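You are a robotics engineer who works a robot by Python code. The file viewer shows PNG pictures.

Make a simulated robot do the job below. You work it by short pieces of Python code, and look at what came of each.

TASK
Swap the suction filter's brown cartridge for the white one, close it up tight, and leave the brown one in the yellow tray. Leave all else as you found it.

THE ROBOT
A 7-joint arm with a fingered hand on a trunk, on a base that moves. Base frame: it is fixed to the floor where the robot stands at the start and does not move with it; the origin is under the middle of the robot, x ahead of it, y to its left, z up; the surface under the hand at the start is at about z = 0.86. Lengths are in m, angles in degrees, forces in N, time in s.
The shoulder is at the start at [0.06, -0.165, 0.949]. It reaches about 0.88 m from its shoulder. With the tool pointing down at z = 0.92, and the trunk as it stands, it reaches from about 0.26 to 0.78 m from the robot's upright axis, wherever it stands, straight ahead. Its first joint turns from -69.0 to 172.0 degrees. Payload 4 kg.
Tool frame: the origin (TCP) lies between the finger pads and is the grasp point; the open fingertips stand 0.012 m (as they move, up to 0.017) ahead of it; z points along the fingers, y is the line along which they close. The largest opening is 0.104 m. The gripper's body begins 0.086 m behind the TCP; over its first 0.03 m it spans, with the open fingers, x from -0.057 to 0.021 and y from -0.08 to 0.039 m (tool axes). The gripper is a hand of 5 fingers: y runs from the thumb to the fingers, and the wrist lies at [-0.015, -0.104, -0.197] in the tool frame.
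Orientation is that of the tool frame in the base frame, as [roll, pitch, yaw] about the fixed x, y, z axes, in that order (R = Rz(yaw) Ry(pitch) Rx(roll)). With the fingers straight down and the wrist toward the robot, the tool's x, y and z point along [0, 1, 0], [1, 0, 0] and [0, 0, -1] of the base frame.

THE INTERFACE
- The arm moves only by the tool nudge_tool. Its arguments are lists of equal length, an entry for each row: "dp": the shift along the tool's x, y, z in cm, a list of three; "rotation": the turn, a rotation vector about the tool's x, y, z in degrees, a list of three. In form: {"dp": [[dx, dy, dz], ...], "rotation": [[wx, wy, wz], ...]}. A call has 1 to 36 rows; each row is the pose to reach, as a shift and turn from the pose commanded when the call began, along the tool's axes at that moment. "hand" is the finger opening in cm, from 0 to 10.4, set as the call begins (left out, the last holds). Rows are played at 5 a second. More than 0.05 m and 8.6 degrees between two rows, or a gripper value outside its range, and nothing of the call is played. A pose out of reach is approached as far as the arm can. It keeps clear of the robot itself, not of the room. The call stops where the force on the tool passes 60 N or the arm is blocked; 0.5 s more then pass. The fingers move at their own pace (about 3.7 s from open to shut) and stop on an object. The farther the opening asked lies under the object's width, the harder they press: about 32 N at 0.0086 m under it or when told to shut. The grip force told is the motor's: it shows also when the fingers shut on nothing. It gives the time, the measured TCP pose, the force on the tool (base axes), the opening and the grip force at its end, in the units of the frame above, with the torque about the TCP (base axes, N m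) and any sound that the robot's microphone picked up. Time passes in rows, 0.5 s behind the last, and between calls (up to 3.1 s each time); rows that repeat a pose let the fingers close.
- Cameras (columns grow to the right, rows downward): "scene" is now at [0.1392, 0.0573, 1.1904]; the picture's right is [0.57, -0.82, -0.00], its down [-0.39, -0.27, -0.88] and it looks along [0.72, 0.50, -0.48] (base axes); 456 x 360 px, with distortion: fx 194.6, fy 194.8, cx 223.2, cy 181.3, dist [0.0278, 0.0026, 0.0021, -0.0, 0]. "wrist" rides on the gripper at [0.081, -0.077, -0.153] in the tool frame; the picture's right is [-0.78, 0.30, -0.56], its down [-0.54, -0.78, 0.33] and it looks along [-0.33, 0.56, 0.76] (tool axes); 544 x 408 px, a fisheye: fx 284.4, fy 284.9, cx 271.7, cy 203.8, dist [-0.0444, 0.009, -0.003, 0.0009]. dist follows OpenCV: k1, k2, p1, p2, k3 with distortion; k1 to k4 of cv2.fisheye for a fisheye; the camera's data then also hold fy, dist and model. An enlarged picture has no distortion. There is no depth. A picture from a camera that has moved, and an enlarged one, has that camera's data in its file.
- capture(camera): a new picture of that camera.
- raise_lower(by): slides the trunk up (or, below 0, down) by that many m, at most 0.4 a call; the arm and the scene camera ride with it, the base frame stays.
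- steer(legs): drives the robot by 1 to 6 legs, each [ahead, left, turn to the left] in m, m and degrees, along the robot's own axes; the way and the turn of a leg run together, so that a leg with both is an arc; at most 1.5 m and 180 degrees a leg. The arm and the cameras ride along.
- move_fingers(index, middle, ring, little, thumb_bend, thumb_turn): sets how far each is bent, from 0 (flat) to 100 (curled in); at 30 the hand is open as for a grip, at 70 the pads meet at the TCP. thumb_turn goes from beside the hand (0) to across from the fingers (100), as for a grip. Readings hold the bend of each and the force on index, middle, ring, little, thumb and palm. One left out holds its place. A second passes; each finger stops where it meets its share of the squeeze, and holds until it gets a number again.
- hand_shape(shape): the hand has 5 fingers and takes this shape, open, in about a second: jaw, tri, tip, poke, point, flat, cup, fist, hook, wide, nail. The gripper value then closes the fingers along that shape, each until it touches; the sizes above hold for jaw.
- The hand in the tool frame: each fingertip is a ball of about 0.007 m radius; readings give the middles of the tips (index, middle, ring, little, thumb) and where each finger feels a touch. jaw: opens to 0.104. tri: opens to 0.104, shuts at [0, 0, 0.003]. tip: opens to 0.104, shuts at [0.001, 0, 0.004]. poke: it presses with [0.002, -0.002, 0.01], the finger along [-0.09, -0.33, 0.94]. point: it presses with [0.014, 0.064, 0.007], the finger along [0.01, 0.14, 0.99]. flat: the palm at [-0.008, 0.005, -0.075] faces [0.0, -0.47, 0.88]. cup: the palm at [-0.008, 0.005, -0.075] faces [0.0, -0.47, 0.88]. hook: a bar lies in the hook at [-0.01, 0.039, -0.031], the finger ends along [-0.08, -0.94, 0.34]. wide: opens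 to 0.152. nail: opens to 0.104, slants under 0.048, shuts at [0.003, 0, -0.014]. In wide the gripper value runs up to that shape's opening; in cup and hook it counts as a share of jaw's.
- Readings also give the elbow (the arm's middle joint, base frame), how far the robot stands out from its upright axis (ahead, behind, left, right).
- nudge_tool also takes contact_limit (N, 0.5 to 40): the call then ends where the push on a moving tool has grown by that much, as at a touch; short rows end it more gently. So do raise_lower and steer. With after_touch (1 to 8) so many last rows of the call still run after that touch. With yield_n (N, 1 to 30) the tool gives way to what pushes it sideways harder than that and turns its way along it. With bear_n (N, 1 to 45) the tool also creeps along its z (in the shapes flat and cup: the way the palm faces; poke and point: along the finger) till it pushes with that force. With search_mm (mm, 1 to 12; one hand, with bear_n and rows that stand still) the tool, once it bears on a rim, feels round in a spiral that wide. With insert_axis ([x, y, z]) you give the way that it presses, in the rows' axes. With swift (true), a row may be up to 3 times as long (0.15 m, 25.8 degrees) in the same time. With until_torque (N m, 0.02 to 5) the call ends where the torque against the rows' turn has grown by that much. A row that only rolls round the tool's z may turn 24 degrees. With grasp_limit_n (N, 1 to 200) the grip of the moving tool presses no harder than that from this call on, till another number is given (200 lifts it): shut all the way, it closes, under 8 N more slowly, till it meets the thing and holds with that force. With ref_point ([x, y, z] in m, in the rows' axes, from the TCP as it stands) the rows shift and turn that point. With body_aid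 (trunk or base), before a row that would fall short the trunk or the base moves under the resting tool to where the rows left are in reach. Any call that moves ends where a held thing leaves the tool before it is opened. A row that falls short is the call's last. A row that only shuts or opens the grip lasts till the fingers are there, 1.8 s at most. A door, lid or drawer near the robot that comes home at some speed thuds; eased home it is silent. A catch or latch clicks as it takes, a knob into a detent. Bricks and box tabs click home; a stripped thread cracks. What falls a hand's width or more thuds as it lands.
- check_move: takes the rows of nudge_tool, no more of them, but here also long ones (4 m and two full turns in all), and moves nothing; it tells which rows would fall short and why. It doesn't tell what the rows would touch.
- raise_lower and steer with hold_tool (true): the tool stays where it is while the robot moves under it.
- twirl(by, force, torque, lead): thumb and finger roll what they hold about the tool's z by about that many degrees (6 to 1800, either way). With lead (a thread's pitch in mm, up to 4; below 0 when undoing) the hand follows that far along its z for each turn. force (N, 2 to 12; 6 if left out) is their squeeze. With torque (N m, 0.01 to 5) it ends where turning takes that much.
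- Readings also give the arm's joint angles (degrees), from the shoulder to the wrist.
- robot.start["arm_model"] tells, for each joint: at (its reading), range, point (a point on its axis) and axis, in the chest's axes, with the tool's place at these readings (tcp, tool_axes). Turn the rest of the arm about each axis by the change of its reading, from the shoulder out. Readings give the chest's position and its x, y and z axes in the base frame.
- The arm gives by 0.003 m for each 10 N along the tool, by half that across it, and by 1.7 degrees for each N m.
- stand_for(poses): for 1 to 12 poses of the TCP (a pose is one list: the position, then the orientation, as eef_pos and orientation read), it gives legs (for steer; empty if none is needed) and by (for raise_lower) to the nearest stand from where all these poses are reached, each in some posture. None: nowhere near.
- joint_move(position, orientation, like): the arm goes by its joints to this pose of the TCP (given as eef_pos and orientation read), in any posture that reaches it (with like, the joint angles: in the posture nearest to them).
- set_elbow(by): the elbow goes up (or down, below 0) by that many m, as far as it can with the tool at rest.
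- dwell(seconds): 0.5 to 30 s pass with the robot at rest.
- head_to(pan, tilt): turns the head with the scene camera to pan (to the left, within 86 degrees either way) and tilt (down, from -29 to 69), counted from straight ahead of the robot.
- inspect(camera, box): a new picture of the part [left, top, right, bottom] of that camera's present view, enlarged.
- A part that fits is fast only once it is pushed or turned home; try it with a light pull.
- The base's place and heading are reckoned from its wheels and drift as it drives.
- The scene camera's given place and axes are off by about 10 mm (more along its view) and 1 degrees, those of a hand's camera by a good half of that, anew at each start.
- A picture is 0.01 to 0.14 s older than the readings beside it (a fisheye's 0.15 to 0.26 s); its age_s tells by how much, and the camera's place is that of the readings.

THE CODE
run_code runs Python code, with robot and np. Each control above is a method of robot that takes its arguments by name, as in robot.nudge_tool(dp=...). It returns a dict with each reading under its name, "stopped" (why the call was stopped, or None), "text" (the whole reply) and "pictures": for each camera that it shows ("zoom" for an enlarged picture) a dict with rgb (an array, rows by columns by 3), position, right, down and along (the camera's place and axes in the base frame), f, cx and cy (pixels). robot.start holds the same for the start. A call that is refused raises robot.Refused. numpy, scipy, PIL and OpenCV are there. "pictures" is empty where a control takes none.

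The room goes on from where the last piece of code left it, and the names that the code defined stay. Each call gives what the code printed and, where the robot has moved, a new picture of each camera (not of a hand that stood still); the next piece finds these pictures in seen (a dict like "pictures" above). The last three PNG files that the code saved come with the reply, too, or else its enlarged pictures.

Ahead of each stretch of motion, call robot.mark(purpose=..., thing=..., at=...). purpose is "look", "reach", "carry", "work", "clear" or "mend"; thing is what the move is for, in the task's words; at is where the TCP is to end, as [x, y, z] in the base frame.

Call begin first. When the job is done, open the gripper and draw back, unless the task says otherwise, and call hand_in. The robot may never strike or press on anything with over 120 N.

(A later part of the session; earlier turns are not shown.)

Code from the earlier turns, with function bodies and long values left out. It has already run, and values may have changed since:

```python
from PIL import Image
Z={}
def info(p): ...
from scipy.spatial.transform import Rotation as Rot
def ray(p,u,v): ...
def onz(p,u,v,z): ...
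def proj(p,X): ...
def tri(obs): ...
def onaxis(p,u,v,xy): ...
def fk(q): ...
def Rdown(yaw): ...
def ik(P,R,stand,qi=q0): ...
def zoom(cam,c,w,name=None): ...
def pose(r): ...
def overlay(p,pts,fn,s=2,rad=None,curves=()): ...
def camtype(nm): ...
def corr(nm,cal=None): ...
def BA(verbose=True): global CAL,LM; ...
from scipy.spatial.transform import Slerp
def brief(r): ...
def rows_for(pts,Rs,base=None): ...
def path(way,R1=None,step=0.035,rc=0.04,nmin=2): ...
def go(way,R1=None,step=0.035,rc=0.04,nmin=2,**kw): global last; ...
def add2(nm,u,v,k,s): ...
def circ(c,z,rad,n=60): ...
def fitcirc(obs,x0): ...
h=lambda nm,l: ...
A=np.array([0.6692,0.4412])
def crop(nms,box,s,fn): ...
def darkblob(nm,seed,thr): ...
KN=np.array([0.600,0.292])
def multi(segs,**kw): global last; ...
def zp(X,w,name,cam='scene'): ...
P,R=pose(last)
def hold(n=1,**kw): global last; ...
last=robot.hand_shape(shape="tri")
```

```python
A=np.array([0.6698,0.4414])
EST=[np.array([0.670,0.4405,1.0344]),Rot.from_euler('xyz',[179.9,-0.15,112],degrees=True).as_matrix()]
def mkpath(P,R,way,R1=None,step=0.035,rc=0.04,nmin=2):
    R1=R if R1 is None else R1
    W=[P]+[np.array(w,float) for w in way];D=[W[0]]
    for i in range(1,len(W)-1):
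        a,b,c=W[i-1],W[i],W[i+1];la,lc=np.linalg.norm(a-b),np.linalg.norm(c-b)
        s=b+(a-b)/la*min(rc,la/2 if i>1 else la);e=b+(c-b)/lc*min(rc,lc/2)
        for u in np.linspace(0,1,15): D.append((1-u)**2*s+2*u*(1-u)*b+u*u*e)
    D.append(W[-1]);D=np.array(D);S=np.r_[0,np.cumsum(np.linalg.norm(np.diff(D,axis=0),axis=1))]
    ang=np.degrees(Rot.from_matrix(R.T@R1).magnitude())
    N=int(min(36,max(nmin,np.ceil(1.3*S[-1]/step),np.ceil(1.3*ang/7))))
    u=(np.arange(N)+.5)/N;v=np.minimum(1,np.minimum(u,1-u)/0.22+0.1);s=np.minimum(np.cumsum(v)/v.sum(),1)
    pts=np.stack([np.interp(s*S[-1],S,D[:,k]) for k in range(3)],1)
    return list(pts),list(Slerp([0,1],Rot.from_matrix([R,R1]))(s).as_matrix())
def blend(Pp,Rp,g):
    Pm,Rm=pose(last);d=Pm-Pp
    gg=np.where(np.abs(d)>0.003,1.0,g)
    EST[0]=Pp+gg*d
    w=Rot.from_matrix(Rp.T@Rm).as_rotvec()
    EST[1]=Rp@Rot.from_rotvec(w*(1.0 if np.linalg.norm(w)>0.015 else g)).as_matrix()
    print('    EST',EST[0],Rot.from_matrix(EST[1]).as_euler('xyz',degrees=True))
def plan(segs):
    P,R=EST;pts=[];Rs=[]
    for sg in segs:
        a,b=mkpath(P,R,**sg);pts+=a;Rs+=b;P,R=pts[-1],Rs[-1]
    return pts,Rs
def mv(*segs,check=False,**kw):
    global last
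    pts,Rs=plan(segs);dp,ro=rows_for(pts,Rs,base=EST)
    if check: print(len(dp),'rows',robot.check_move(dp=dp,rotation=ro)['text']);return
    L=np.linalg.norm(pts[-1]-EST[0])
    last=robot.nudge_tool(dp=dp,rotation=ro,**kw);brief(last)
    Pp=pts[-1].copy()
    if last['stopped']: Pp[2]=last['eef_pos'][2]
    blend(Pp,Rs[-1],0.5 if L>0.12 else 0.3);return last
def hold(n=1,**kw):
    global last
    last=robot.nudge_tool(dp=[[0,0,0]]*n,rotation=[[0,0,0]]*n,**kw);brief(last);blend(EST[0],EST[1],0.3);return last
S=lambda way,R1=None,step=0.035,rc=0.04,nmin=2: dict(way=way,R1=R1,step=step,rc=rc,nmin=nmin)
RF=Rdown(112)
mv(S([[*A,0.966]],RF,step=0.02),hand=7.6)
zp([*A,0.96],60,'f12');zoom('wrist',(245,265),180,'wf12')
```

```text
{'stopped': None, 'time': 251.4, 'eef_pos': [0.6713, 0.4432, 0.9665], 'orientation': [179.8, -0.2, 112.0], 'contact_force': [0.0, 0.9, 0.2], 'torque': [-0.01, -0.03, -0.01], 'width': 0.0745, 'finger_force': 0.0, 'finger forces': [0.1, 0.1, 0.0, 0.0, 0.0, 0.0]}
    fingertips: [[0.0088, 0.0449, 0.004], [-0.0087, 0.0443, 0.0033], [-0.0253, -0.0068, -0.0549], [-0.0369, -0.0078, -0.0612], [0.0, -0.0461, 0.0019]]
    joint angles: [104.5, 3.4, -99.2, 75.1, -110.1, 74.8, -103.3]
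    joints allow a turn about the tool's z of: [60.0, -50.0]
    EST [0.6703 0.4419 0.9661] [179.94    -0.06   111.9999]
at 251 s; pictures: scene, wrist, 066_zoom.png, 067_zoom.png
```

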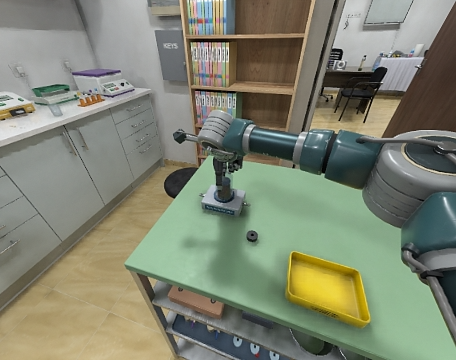

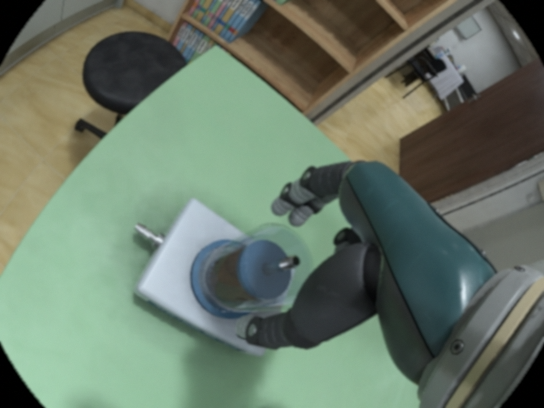

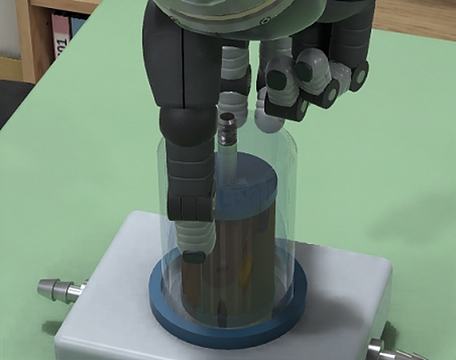

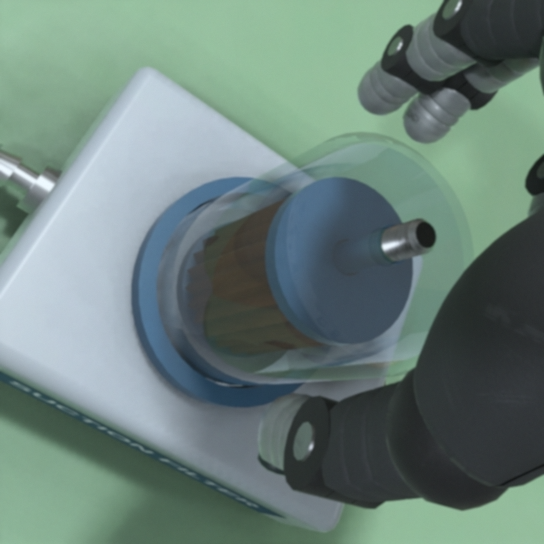

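```python
print('stud top',tri([(corr('wf12'),426,234.5),(corr('f12'),226.5,116)]))
hold(3,hand=0,grasp_limit_n=12)
zp([*A,0.96],60,'f13');zoom('wrist',(245,265),180,'wf13')
```

```text
stud top (array([0.6684, 0.4414, 0.9936]), [array([ 2.7, -1.2]), array([-1.1,  1.3])])
{'stopped': None, 'time': 253.5, 'eef_pos': [0.6712, 0.4429, 0.9666], 'orientation': [179.8, -0.2, 112.0], 'contact_force': [-1.3, -0.8, 0.0], 'torque': [0.04, -0.01, -0.02], 'width': 0.0502, 'finger_force': 11.7, 'finger forces': [5.9, 5.3, 0.1, 0.1, 12.4, 0.1]}
    mean force: [-0.58, -0.26, 0.11]
    fingertips: [[0.0086, 0.0322, 0.004], [-0.0085, 0.0324, 0.0043], [-0.0249, -0.0072, -0.0629], [-0.0359, -0.0075, -0.0682], [0.0006, -0.0339, 0.0023]]
    touch: [[0.0077, 0.027, 0.0036], [-0.0068, 0.0273, 0.0037], -, -, [0.0012, -0.0289, 0.0034]]
    joint angles: [104.5, 3.4, -99.2, 75.1, -110.1, 74.8, -103.3]
    joints allow a turn about the tool's z of: [60.0, -50.0]
    EST [0.6705 0.4422 0.9663] [179.898   -0.102  111.9999]
at 254 s; pictures: scene, wrist, 071_zoom.png, 072_zoom.png
```

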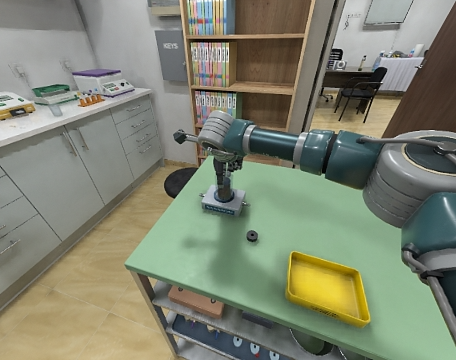

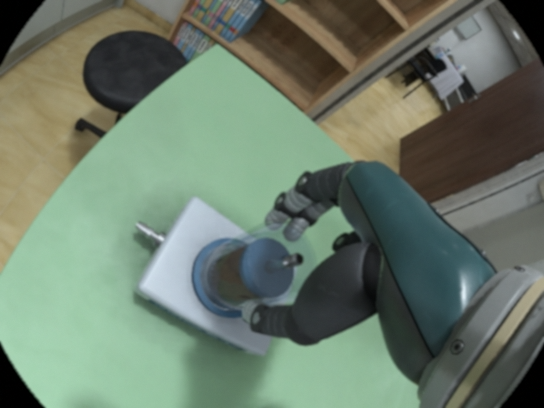

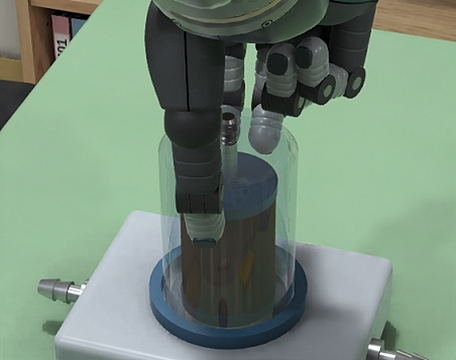

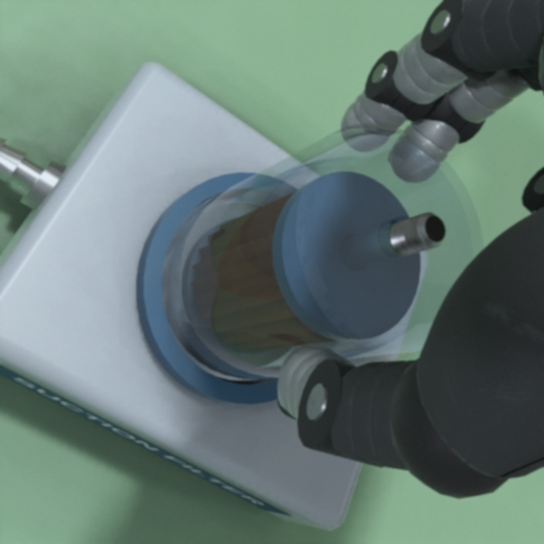

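```python
BG=[EST[0].copy(),EST[1].copy()]
BW=np.array([0.742,0.245])
robot.mark(purpose="carry", thing="suction filter's clear bowl", at=[*BW,0.928])
mv(S([[EST[0][0],EST[0][1],1.078]],step=0.015),contact_limit=12)
zp([*A,0.99],90,'f14');zoom('wrist',(245,265),200,'wf14')
```

```text
{'stopped': None, 'time': 258.4, 'eef_pos': [0.6719, 0.4411, 1.0793], 'orientation': [179.8, -0.2, 112.0], 'contact_force': [-0.5, 0.2, 0.6], 'torque': [0.03, 0.0, -0.04], 'width': 0.0491, 'finger_force': 12.1, 'finger forces': [6.0, 6.0, 0.0, 0.0, 12.0, 0.0]}
    fingertips: [[0.0091, 0.031, 0.0039], [-0.0085, 0.0324, 0.0043], [-0.0254, -0.0039, -0.0654], [-0.0371, -0.0049, -0.0696], [-0.001, -0.0352, 0.003]]
    touch: [[0.0074, 0.0269, 0.0031], [-0.0066, 0.0271, 0.0041], -, -, [0.0001, -0.0297, 0.0029]]
    joint angles: [113.0, 1.8, -92.9, 67.2, -102.1, 81.6, -112.9]
    joints allow a turn about the tool's z of: [50.0, -50.0]
    EST [0.6709 0.4419 1.0784] [179.8686  -0.1314 111.9999]
at 258 s; pictures: scene, wrist, 076_zoom.png, 077_zoom.png
```

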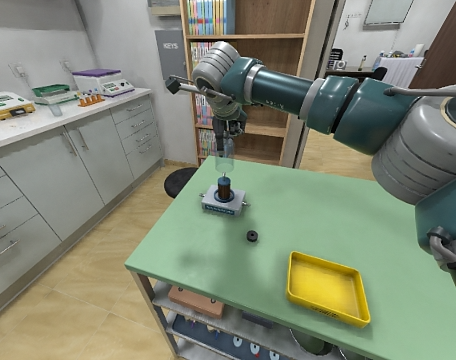

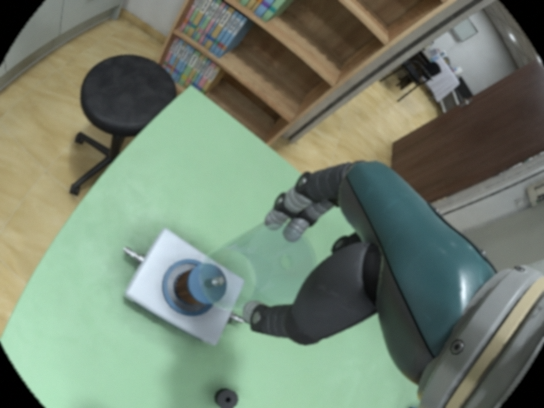

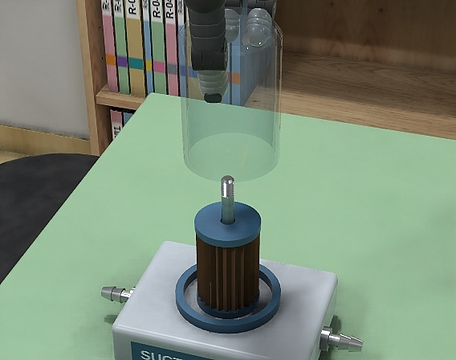

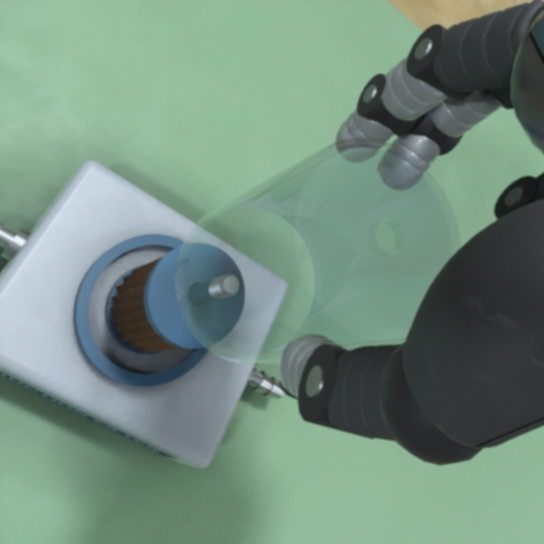

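```python
print('bowl bottom',onaxis(corr('f14'),231,156,A),'stud top',onaxis(corr('f14'),228,178,A))
mv(S([[BW[0],BW[1],1.075],[*BW,0.940]],step=0.03,rc=0.08))
mv(S([[*BW,0.920]],step=0.004),contact_limit=2.5)
zp([*A,0.945],50,'f15');zp([*BW,0.90],70,'b15');zoom('wrist',(245,265),200,'wb15')
```

```text
bowl bottom [0.671  0.4397 1.0089] stud top [0.6699 0.4412 0.9931]
{'stopped': None, 'time': 261.7, 'eef_pos': [0.7402, 0.2434, 0.9416], 'orientation': [-179.9, 0.4, 112.0], 'contact_force': [0.7, -0.3, -0.6], 'torque': [0.01, -0.04, 0.01], 'width': 0.0493, 'finger_force': 11.9, 'finger forces': [6.4, 5.9, 0.1, 0.0, 11.9, 0.0]}
    fingertips: [[0.0091, 0.031, 0.0039], [-0.0085, 0.0324, 0.0043], [-0.0254, -0.0039, -0.0654], [-0.0371, -0.0049, -0.0696], [0.0005, -0.0356, 0.0034]]
    touch: [[0.0078, 0.0274, 0.004], [-0.0071, 0.0266, 0.0038], -, -, [0.001, -0.03, 0.0031]]
    joint angles: [103.4, 36.2, -100.7, 99.1, -114.4, 70.2, -110.8]
    joints allow a turn about the tool's z of: [130.0, -40.0]
    EST [0.7411 0.2442 0.9408] [179.9843   0.1343 111.9997]
{'stopped': "stopped in row 6: the force on the tool changed by as much as was asked; the commanded pose now lies on the row's line, as far along as the tool got", 'time': 263.5, 'eef_pos': [0.7416, 0.2443, 0.9293], 'orientation': [180.0, 0.4, 112.0], 'contact_force': [-0.8, 0.1, 0.3], 'torque': [-0.01, -0.01, -0.03], 'width': 0.0496, 'finger_force': 12.5, 'finger forces': [6.4, 5.9, 0.0, 0.1, 12.1, 0.1]}
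    fingertips: [[0.0091, 0.031, 0.0039], [-0.0085, 0.0324, 0.0043], [-0.0254, -0.0039, -0.0654], [-0.0371, -0.0049, -0.0696], [0.0005, -0.0356, 0.0034]]
    touch: [[0.0083, 0.0265, 0.0038], [-0.0066, 0.0271, 0.0042], -, -, [0.001, -0.0294, 0.0031]]
    joint angles: [102.0, 36.1, -101.2, 98.9, -116.0, 69.3, -110.1]
    joints allow a turn about the tool's z of: [130.0, -40.0]
    stopped in row 6: the force on the tool changed by as much as was asked; the commanded pose now lies on the row's line, as far along as the tool got
    EST [0.7419 0.2448 0.9293] [179.989    0.214  111.9998]
at 263 s; pictures: scene, wrist, 082_zoom.png, 084_zoom.png, 085_zoom.png
```

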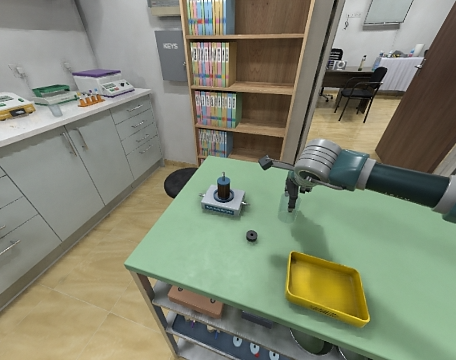

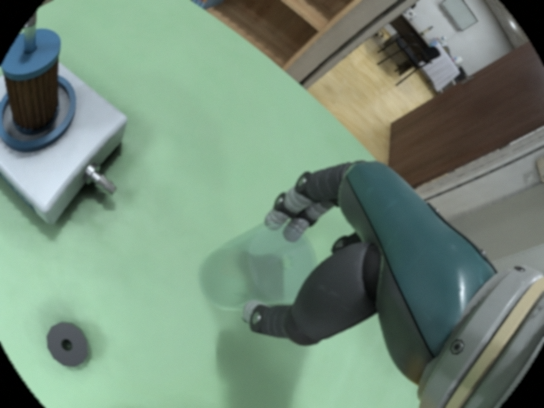

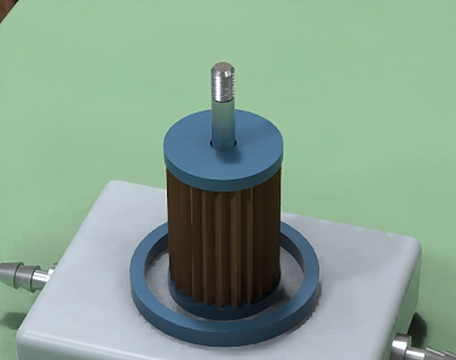

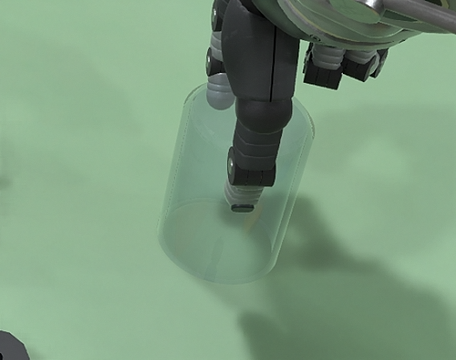

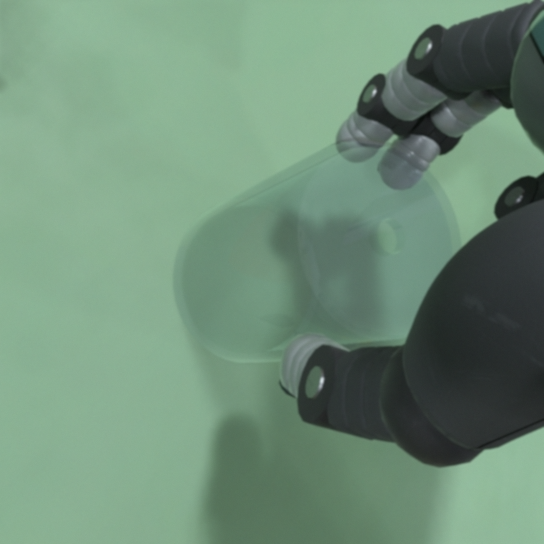

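```python
BWpose=[EST[0].copy(),EST[1].copy()]
robot.mark(purpose="clear", thing="suction filter's clear bowl", at=[*BW,0.98])
hold(1,hand=7.2)
zoom('wrist',(245,265),200,'wb16')
robot.mark(purpose="reach", thing="brown cartridge", at=[*A,0.950])
mv(S([[EST[0][0],EST[0][1],1.035],[*A,1.045],[*A,0.950]],RF,step=0.03,rc=0.045))
zp([*A,0.95],60,'f16');zoom('wrist',(245,265),180,'wf16')
```

```text
{'stopped': None, 'time': 265.0, 'eef_pos': [0.7425, 0.2447, 0.9284], 'orientation': [-179.9, 0.4, 112.0], 'contact_force': [0.3, 0.3, -0.1], 'torque': [-0.01, -0.01, 0.01], 'width': 0.0737, 'finger_force': 0.1, 'finger forces': [0.0, 0.0, 0.0, 0.1, 0.0, 0.0]}
    mean force: [-0.08, -0.14, -0.13]
    fingertips: [[0.0095, 0.0434, 0.0042], [-0.0095, 0.0431, 0.0035], [-0.0243, -0.0074, -0.0561], [-0.0367, -0.0081, -0.0626], [-0.0001, -0.0449, 0.0036]]
    joint angles: [102.0, 36.0, -101.3, 98.8, -115.9, 69.2, -110.2]
    joints allow a turn about the tool's z of: [130.0, -40.0]
    EST [0.7421 0.2448 0.929 ] [-179.9777    0.2698  111.9998]
{'stopped': None, 'time': 268.9, 'eef_pos': [0.6695, 0.4427, 0.9487], 'orientation': [179.9, -0.3, 111.9], 'contact_force': [0.4, -0.6, -0.1], 'torque': [0.02, -0.02, 0.0], 'width': 0.0726, 'finger_force': 0.1, 'finger forces': [0.0, 0.0, 0.0, 0.0, 0.1, 0.1]}
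    fingertips: [[0.0095, 0.0434, 0.0042], [-0.0095, 0.0431, 0.0035], [-0.0253, -0.0067, -0.0553], [-0.0357, -0.0078, -0.0614], [0.0003, -0.0438, 0.0025]]
    joint angles: [102.4, 3.7, -99.1, 76.1, -112.3, 74.6, -102.0]
    joints allow a turn about the tool's z of: [60.0, -50.0]
    EST [0.6696 0.442  0.9493] [179.9499  -0.15   111.9499]
at 269 s; pictures: scene, wrist, 088_zoom.png, 091_zoom.png, 092_zoom.png
```

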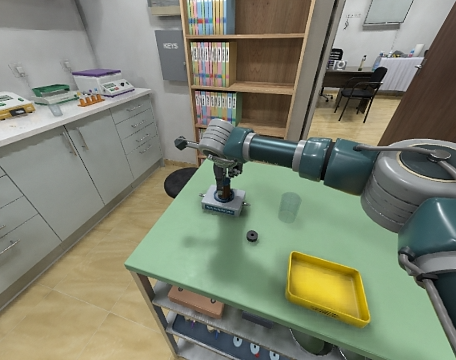

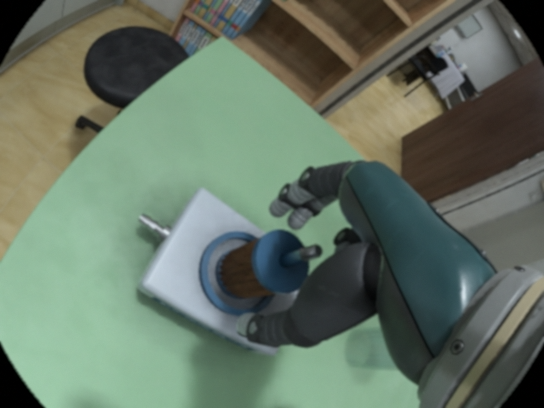

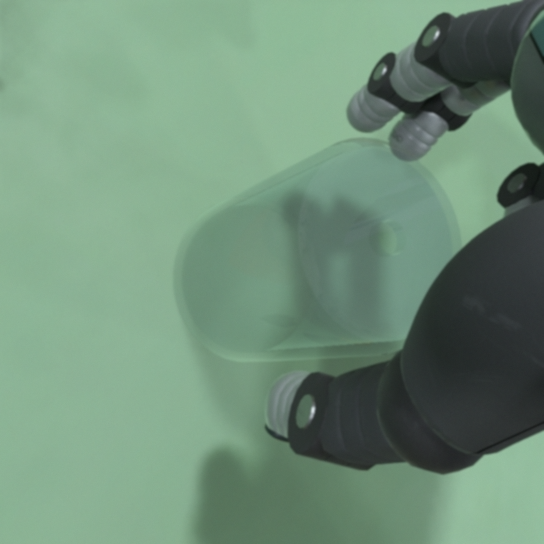

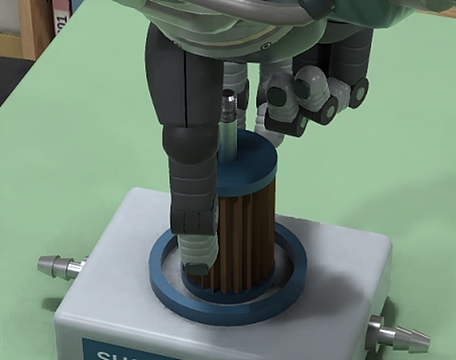

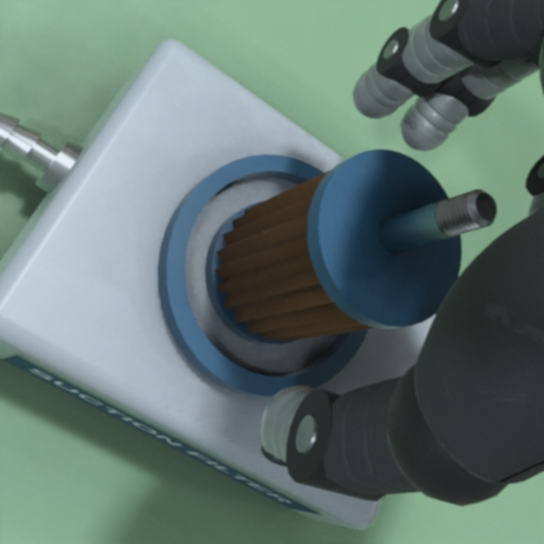

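```python
Z['s16']=seen['scene']
zoom('scene',(328,288),120,'t16')
hold(3,hand=0,grasp_limit_n=12)
zoom('wrist',(245,265),180,'wf17')
CG=[EST[0].copy(),EST[1].copy()]
robot.mark(purpose="carry", thing="brown cartridge", at=[0.58,0.10,0.915])
mv(S([[EST[0][0],EST[0][1],1.060]],step=0.015),contact_limit=12)
zp([*A,0.98],90,'f18');zoom('wrist',(245,265),180,'wf18')
Image.fromarray(Z['t16']['rgb']).save('a.png');Image.fromarray(Z['f18']['rgb']).save('b.png');Image.fromarray(np.hstack([Z['wf17']['rgb'],Z['wf18']['rgb']])).save('c.png')
```

```text
{'stopped': None, 'time': 271.6, 'eef_pos': [0.6699, 0.4413, 0.9484], 'orientation': [179.8, -0.3, 111.9], 'contact_force': [1.6, 0.2, 0.3], 'torque': [-0.01, -0.02, -0.03], 'width': 0.0329, 'finger_force': 12.2, 'finger forces': [6.8, 6.0, 0.0, 0.1, 10.8, 0.0]}
    mean force: [0.72, 0.23, 0.06]
    fingertips: [[0.0092, 0.0229, 0.0041], [-0.0096, 0.0228, 0.0042], [-0.0245, -0.0071, -0.0643], [-0.0361, -0.0082, -0.0683], [-0.0002, -0.0264, 0.0032]]
    touch: [[0.0077, 0.0177, 0.004], [-0.0059, 0.0178, 0.004], -, -, [0.0013, -0.022, 0.0033]]
    joint angles: [102.5, 3.8, -99.1, 76.1, -112.3, 74.6, -102.0]
    joints allow a turn about the tool's z of: [60.0, -50.0]
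    EST [0.6697 0.4418 0.9491] [179.9049  -0.195  111.9349]
{'stopped': None, 'time': 276.4, 'eef_pos': [0.6686, 0.4424, 1.0603], 'orientation': [179.9, -0.3, 111.9], 'contact_force': [0.7, -0.2, -0.5], 'torque': [0.01, 0.01, -0.02], 'width': 0.034, 'finger_force': 8.8, 'finger forces': [4.9, 4.0, 0.0, 0.0, 8.4, 0.1]}
    fingertips: [[0.0091, 0.0222, 0.004], [-0.0089, 0.022, 0.0035], [-0.0253, -0.0034, -0.0668], [-0.0366, -0.0049, -0.0716], [0.0002, -0.0281, 0.0031]]
    touch: [[0.0079, 0.0171, 0.0044], [-0.0063, 0.017, 0.0044], -, -, [0.0017, -0.023, 0.0032]]
    joint angles: [111.1, 2.4, -92.8, 69.4, -104.1, 81.3, -111.0]
    joints allow a turn about the tool's z of: [50.0, -50.0]
    EST [0.6694 0.442  1.0601] [179.9035  -0.2265 111.9244]
at 276 s; pictures: scene, wrist, a.png, b.png, c.png
```

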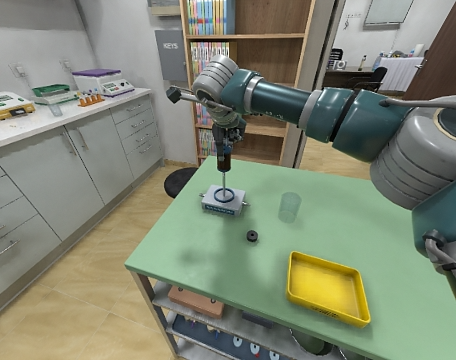

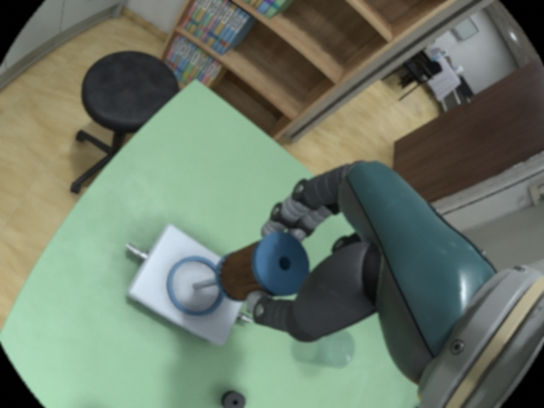

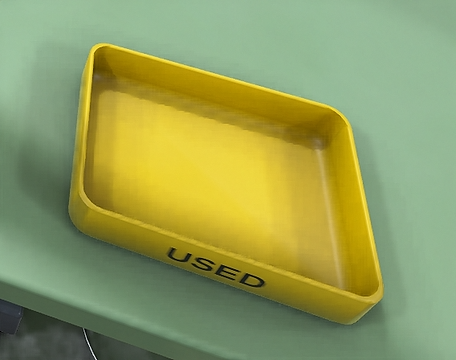

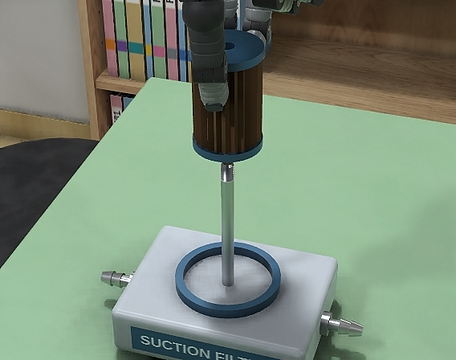

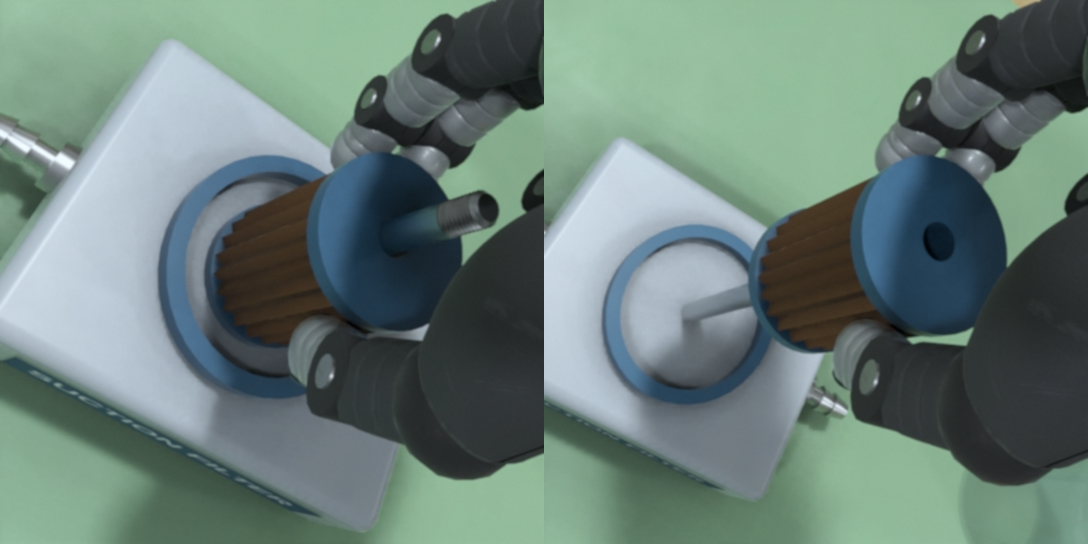

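```python
cs=np.array([onz(corr('t16'),*q,0.888) for q in [(91,40),(349,112),(385,306),(75,203)]]);print(cs,cs.mean(0))
print('cart bottom',onaxis(corr('f18'),227.5,148,A),'seat',onaxis(corr('f18'),227.5,282,A), 'cart top',onaxis(corr('f18'),227.5,46,A))
YT=cs.mean(0)[:2]
print('white',onz(corr('c1'),205,247,.863),onz(corr('c1'),243,104,.926))
mv(S([[YT[0],YT[1],1.06],[*YT,0.925]],Rdown(108),step=0.035,rc=0.09),check=True)
```

```text
[[0.6088 0.1851 0.888 ]
 [0.6535 0.0399 0.888 ]
 [0.5491 0.0096 0.888 ]
 [0.5039 0.1537 0.888 ]] [0.5788 0.0971 0.888 ]
cart bottom [0.6698 0.4415 1.0036] seat [0.6695 0.4418 0.8973] cart top [0.6699 0.4412 1.0717]
white [ 0.8312 -0.3848  0.863 ] [ 0.8357 -0.3872  0.926 ]
18 rows every row is in reach
fingertips at the last pose, as now bent (base frame): [[0.598, 0.113, 0.922], [0.603, 0.096, 0.922], [0.583, 0.073, 0.992], [0.586, 0.061, 0.997], [0.553, 0.089, 0.923]]
at 276 s; pictures: scene, wrist
```

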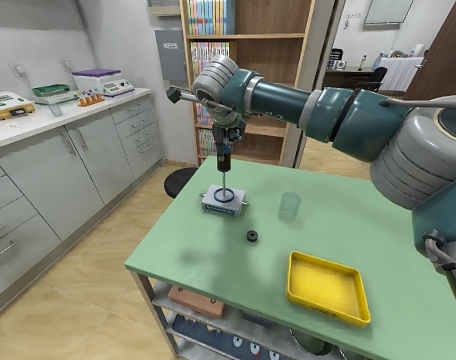

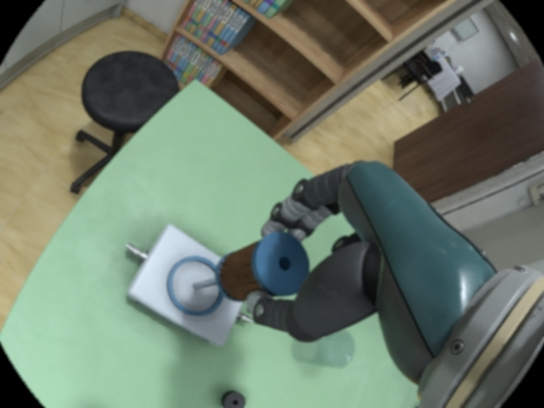

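```python
YT=np.array([0.582,0.100])
robot.mark(purpose="carry", thing="brown cartridge", at=[*YT,0.915])
mv(S([[YT[0],YT[1],1.06],[*YT,0.926]],Rdown(108),step=0.035,rc=0.09))
mv(S([[*YT,0.906]],step=0.004),contact_limit=2.5)
zoom('wrist',(245,265),240,'wy19')
```

```text
{'stopped': None, 'time': 281.0, 'eef_pos': [0.5819, 0.0998, 0.9273], 'orientation': [-179.8, 0.0, 108.0], 'contact_force': [-0.4, 0.0, 0.0], 'torque': [0.01, -0.02, -0.01], 'width': 0.0327, 'finger_force': 9.2, 'finger forces': [4.8, 3.5, 0.0, 0.0, 8.0, 0.0]}
    fingertips: [[0.0091, 0.0222, 0.004], [-0.0089, 0.022, 0.0035], [-0.0253, -0.0034, -0.0668], [-0.0366, -0.0049, -0.0716], [0.0002, -0.0281, 0.0031]]
    touch: [[0.0079, 0.0172, 0.0044], [-0.0074, 0.0166, 0.0041], -, -, [0.0007, -0.0225, 0.0026]]
    joint angles: [106.0, 62.1, -101.0, 142.6, -119.9, 83.3, -92.7]
    joints allow a turn about the tool's z of: [290.0, -50.0]
    EST [0.5819 0.0999 0.9266] [-179.9    0.   108. ]
{'stopped': "stopped in row 6: the force on the tool changed by as much as was asked; the commanded pose now lies on the row's line, as far along as the tool got", 'time': 282.7, 'eef_pos': [0.5842, 0.1008, 0.9136], 'orientation': [-179.8, 0.0, 108.0], 'contact_force': [0.6, 0.4, 1.1], 'torque': [0.01, 0.01, 0.0], 'width': 0.0332, 'finger_force': 9.6, 'finger forces': [5.5, 4.7, 0.0, 0.0, 9.6, 0.1]}
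    fingertips: [[0.0091, 0.0222, 0.004], [-0.0089, 0.022, 0.0035], [-0.0253, -0.0034, -0.0668], [-0.0366, -0.0049, -0.0716], [0.0002, -0.0281, 0.0031]]
    touch: [[0.0092, 0.0168, 0.004], [-0.0072, 0.0167, 0.0038], -, -, [0.0012, -0.0228, 0.0031]]
    joint angles: [104.0, 61.9, -101.9, 142.4, -122.6, 82.6, -92.0]
    joints allow a turn about the tool's z of: [290.0, -50.0]
    stopped in row 6: the force on the tool changed by as much as was asked; the commanded pose now lies on the row's line, as far along as the tool got
    EST [0.5827 0.1002 0.9136] [-179.87    0.    108.  ]
at 283 s; pictures: scene, wrist, 106_zoom.png
```

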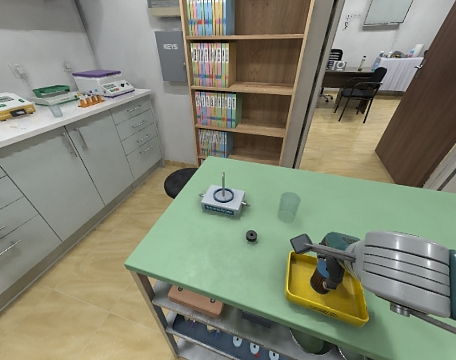

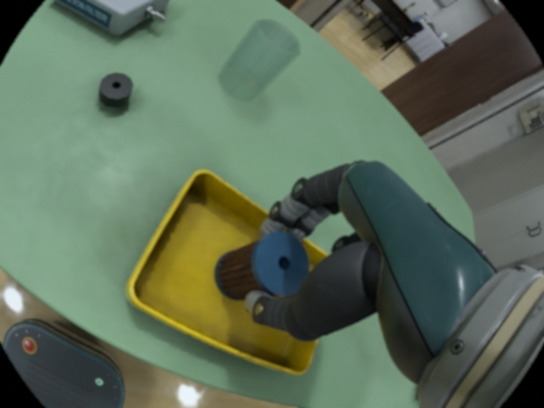

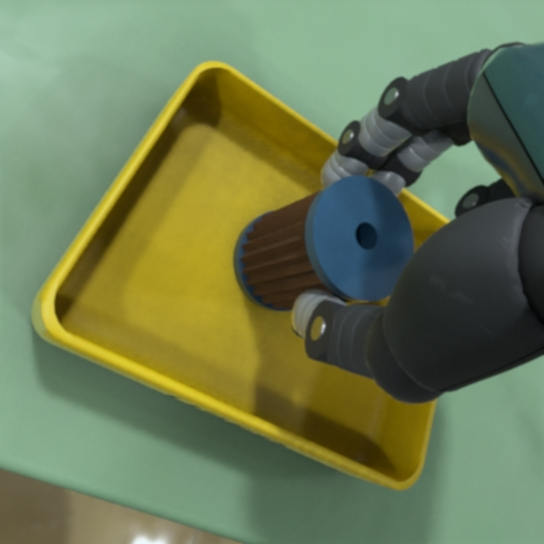

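```python
WC=np.array([0.835,-0.387]);RC=Rdown(58)
seg=S([[EST[0][0],EST[0][1],1.01],[*WC,1.01],[*WC,0.968]],RC,step=0.038,rc=0.05)
mv(seg,check=True)
```

```text
23 rows every row is in reach
fingertips at the last pose, as now bent (base frame): [[0.858, -0.391, 0.967], [0.849, -0.406, 0.967], [0.818, -0.406, 1.037], [0.811, -0.415, 1.041], [0.811, -0.372, 0.967]]
at 283 s; pictures: scene, wrist
```

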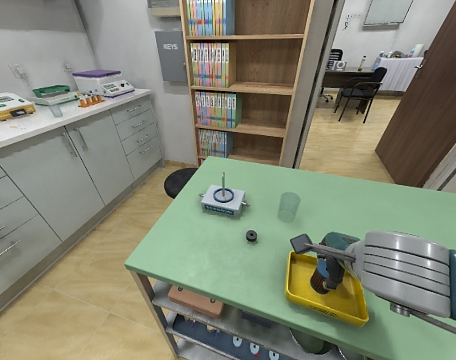

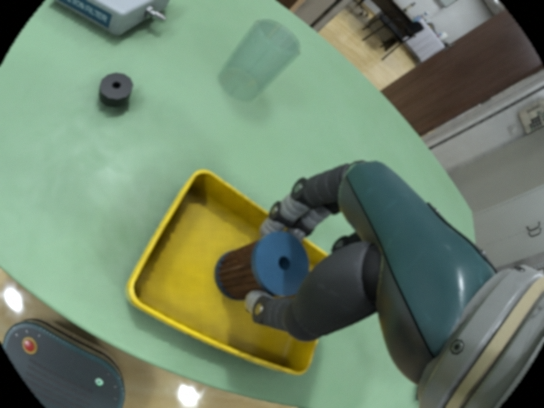

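```python
robot.mark(purpose="clear", thing="brown cartridge", at=[*YT,0.96])
hold(1,hand=6.4)
robot.mark(purpose="reach", thing="white cartridge", at=[*WC,0.914])
mv(S([[EST[0][0],EST[0][1],1.01],[*WC,1.01],[*WC,0.968]],RC,step=0.038,rc=0.05))
zp([*YT,0.89],120,'t20');zoom('wrist',(245,265),180,'wc20')
```

```text
{'stopped': None, 'time': 284.4, 'eef_pos': [0.583, 0.1001, 0.9145], 'orientation': [-179.8, 0.0, 108.0], 'contact_force': [0.2, 0.4, 0.3], 'torque': [0.0, -0.01, 0.04], 'width': 0.0644, 'finger_force': 0.0, 'finger forces': [0.0, 0.1, 0.0, 0.0, 0.0, 0.0]}
    mean force: [0.28, 0.01, 0.06]
    fingertips: [[0.0092, 0.0393, 0.0038], [-0.0079, 0.0388, 0.004], [-0.0254, -0.0056, -0.0559], [-0.036, -0.009, -0.0624], [-0.0002, -0.0408, 0.0032]]
    joint angles: [104.0, 61.8, -101.9, 142.5, -122.7, 82.7, -91.8]
    joints allow a turn about the tool's z of: [290.0, -50.0]
    EST [0.5828 0.1002 0.9139] [-179.849    0.     108.   ]
{'stopped': None, 'time': 290.0, 'eef_pos': [0.8341, -0.3864, 0.9702], 'orientation': [179.7, 0.2, 58.1], 'contact_force': [0.0, -0.5, -0.5], 'torque': [0.0, 0.04, 0.02], 'width': 0.0645, 'finger_force': 0.0, 'finger forces': [0.1, 0.0, 0.0, 0.0, 0.1, 0.0]}
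    fingertips: [[0.0092, 0.0393, 0.0038], [-0.0079, 0.0388, 0.004], [-0.0251, -0.0078, -0.056], [-0.036, -0.009, -0.0624], [-0.0002, -0.0408, 0.0032]]
    joint angles: [97.9, 88.0, -85.7, 73.4, -117.3, 72.7, -139.6]
    joints allow a turn about the tool's z of: [90.0, -20.0]
    EST [ 0.8345 -0.3867  0.9691] [179.85     0.0999  58.0501]
at 290 s; pictures: scene, wrist, 113_zoom.png, 114_zoom.png
```

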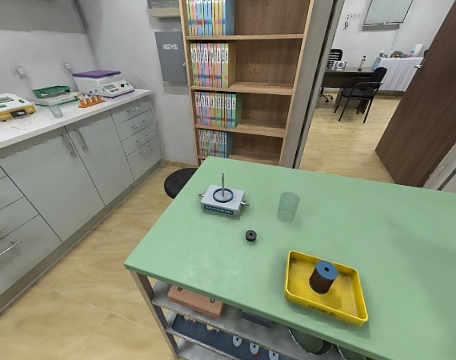

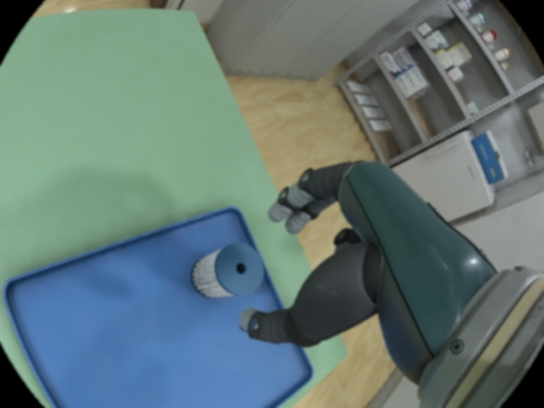

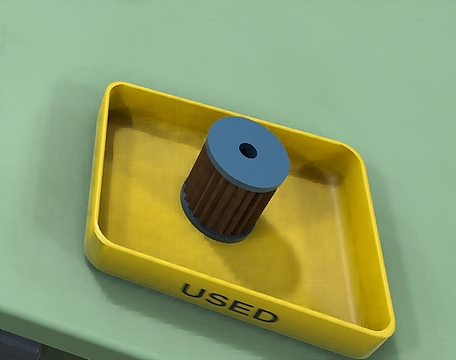

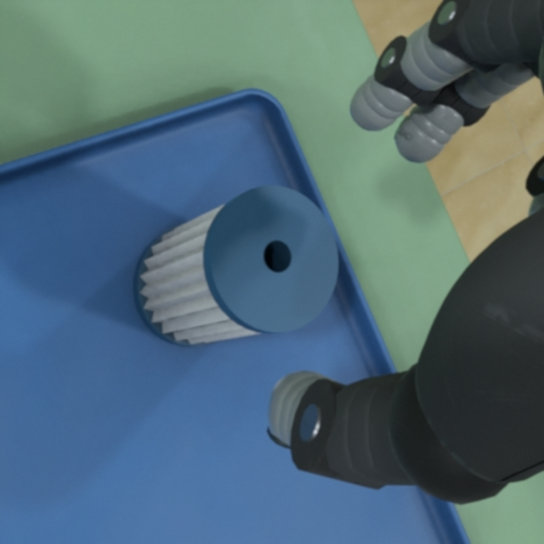

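```python
for z in (0.925,0.927,0.929): print(onz(corr('wc20'),277.5,256.5,z))
X=onz(corr('wc20'),277.5,256.5,0.927)
overlay(corr('wc20'),[X],'a.png',curves=[circ(X,0.927,0.0205),circ(X,0.862,0.0205)])
Xb=onz(corr('wf18'),394.5,241.5,1.0603+0.0125);print(Xb)
overlay(corr('wf18'),[Xb],'b.png',curves=[circ(Xb,Xb[2],0.0205),circ(Xb,Xb[2]-0.065,0.0205),circ(A,0.9036,0.035)])
```

```text
[ 0.837  -0.3842  0.925 ]
[ 0.8368 -0.3831  0.927 ]
[ 0.8366 -0.382   0.929 ]
[0.6677 0.4415 1.0728]
at 290 s; pictures: a.png, b.png
```

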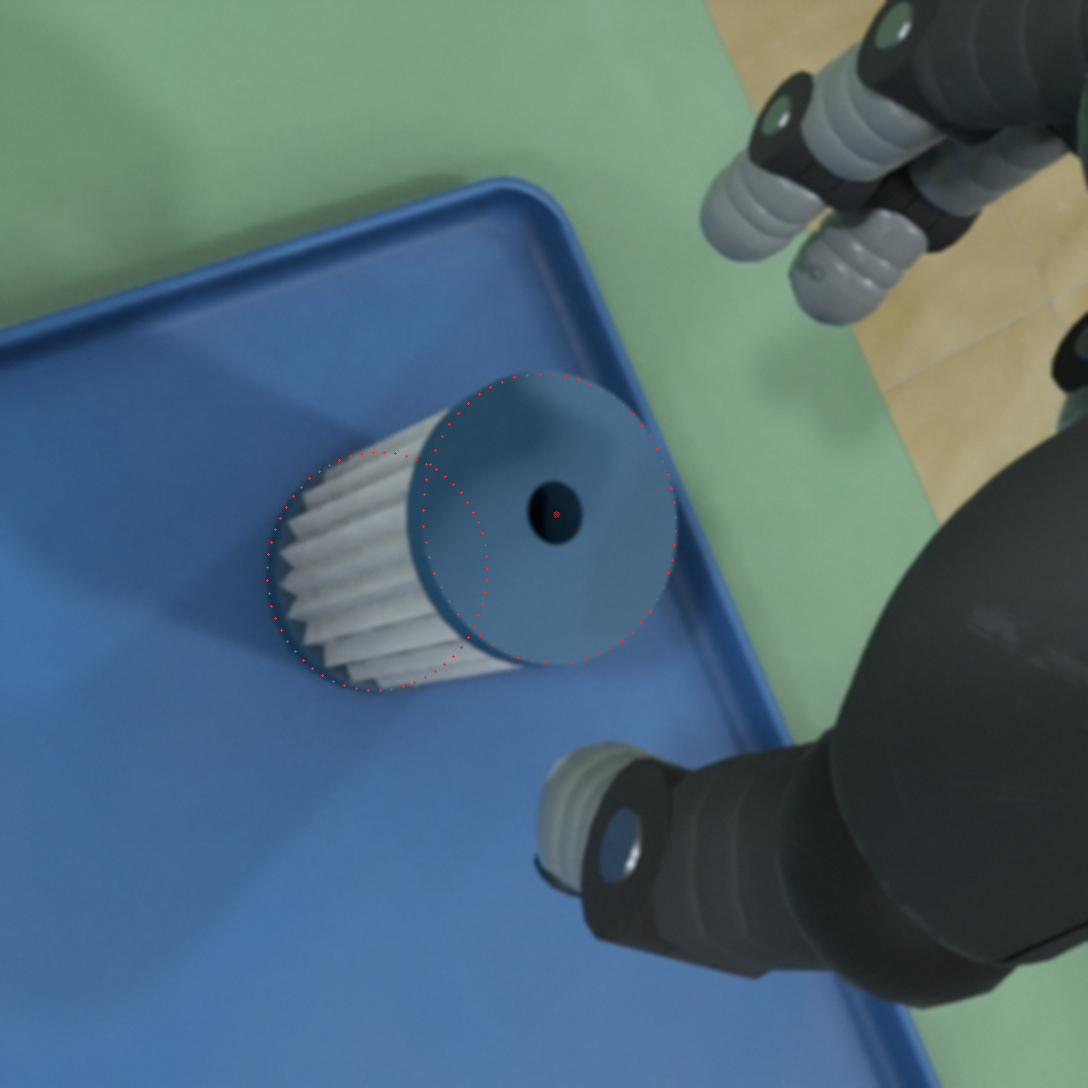

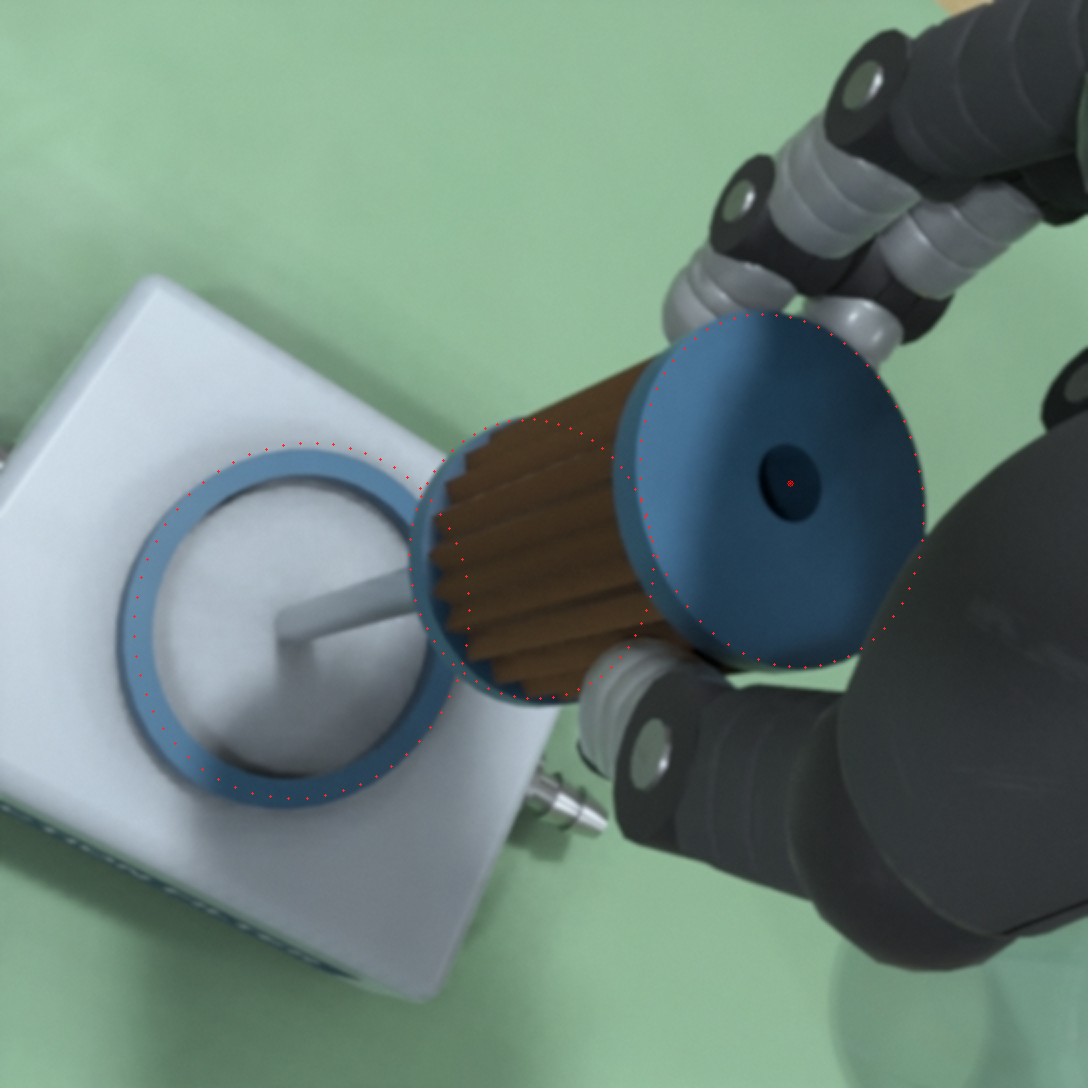

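```python
tg=EST[0]+np.array([0.0027,0.0033,-0.0572])+EST[1][:,1]*0.001
robot.mark(purpose="reach", thing="white cartridge", at=tg.tolist())
mv(S([[tg[0],tg[1],0.945],tg],RC,step=0.018,rc=0.01))
zoom('wrist',(245,265),180,'wc21')
hold(3,hand=0,grasp_limit_n=14)
zoom('wrist',(245,265),180,'wc22')
```

```text
{'stopped': None, 'time': 291.5, 'eef_pos': [0.839, -0.3841, 0.9137], 'orientation': [-179.8, -0.3, 58.1], 'contact_force': [0.6, -0.4, -0.7], 'torque': [-0.02, 0.01, 0.0], 'width': 0.0645, 'finger_force': 0.0, 'finger forces': [0.1, 0.0, 0.1, 0.0, 0.0, 0.1]}
    fingertips: [[0.0092, 0.0393, 0.0038], [-0.0079, 0.0388, 0.004], [-0.0251, -0.0078, -0.056], [-0.036, -0.009, -0.0624], [-0.0002, -0.0408, 0.0032]]
    joint angles: [91.6, 88.3, -89.1, 73.3, -115.5, 64.2, -135.4]
    joints allow a turn about the tool's z of: [90.0, -20.0]
    EST [ 0.8384 -0.384   0.9124] [-179.9399   -0.09     58.0301]
{'stopped': None, 'time': 294.0, 'eef_pos': [0.839, -0.3841, 0.9139], 'orientation': [-179.8, -0.3, 58.1], 'contact_force': [0.4, -0.5, 0.8], 'torque': [0.02, 0.0, 0.01], 'width': 0.0338, 'finger_force': 11.8, 'finger forces': [4.2, 6.2, 0.2, 0.0, 10.5, 0.0]}
    mean force: [-0.07, 0.05, 0.06]
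    fingertips: [[0.0077, 0.02, 0.0043], [-0.0094, 0.021, 0.0035], [-0.0237, -0.0075, -0.0646], [-0.0362, -0.0072, -0.0688], [-0.0003, -0.0274, 0.0031]]
    touch: [[0.0066, 0.0167, 0.0043], [-0.0069, 0.0175, 0.004], -, -, [0.0009, -0.0227, 0.0028]]
    joint angles: [91.6, 88.3, -89.1, 73.3, -115.6, 64.2, -135.4]
    joints allow a turn about the tool's z of: [90.0, -20.0]
    EST [ 0.8386 -0.384   0.9129] [-179.8979   -0.153    58.0511]
at 294 s; pictures: scene, wrist, 117_zoom.png, 119_zoom.png
```

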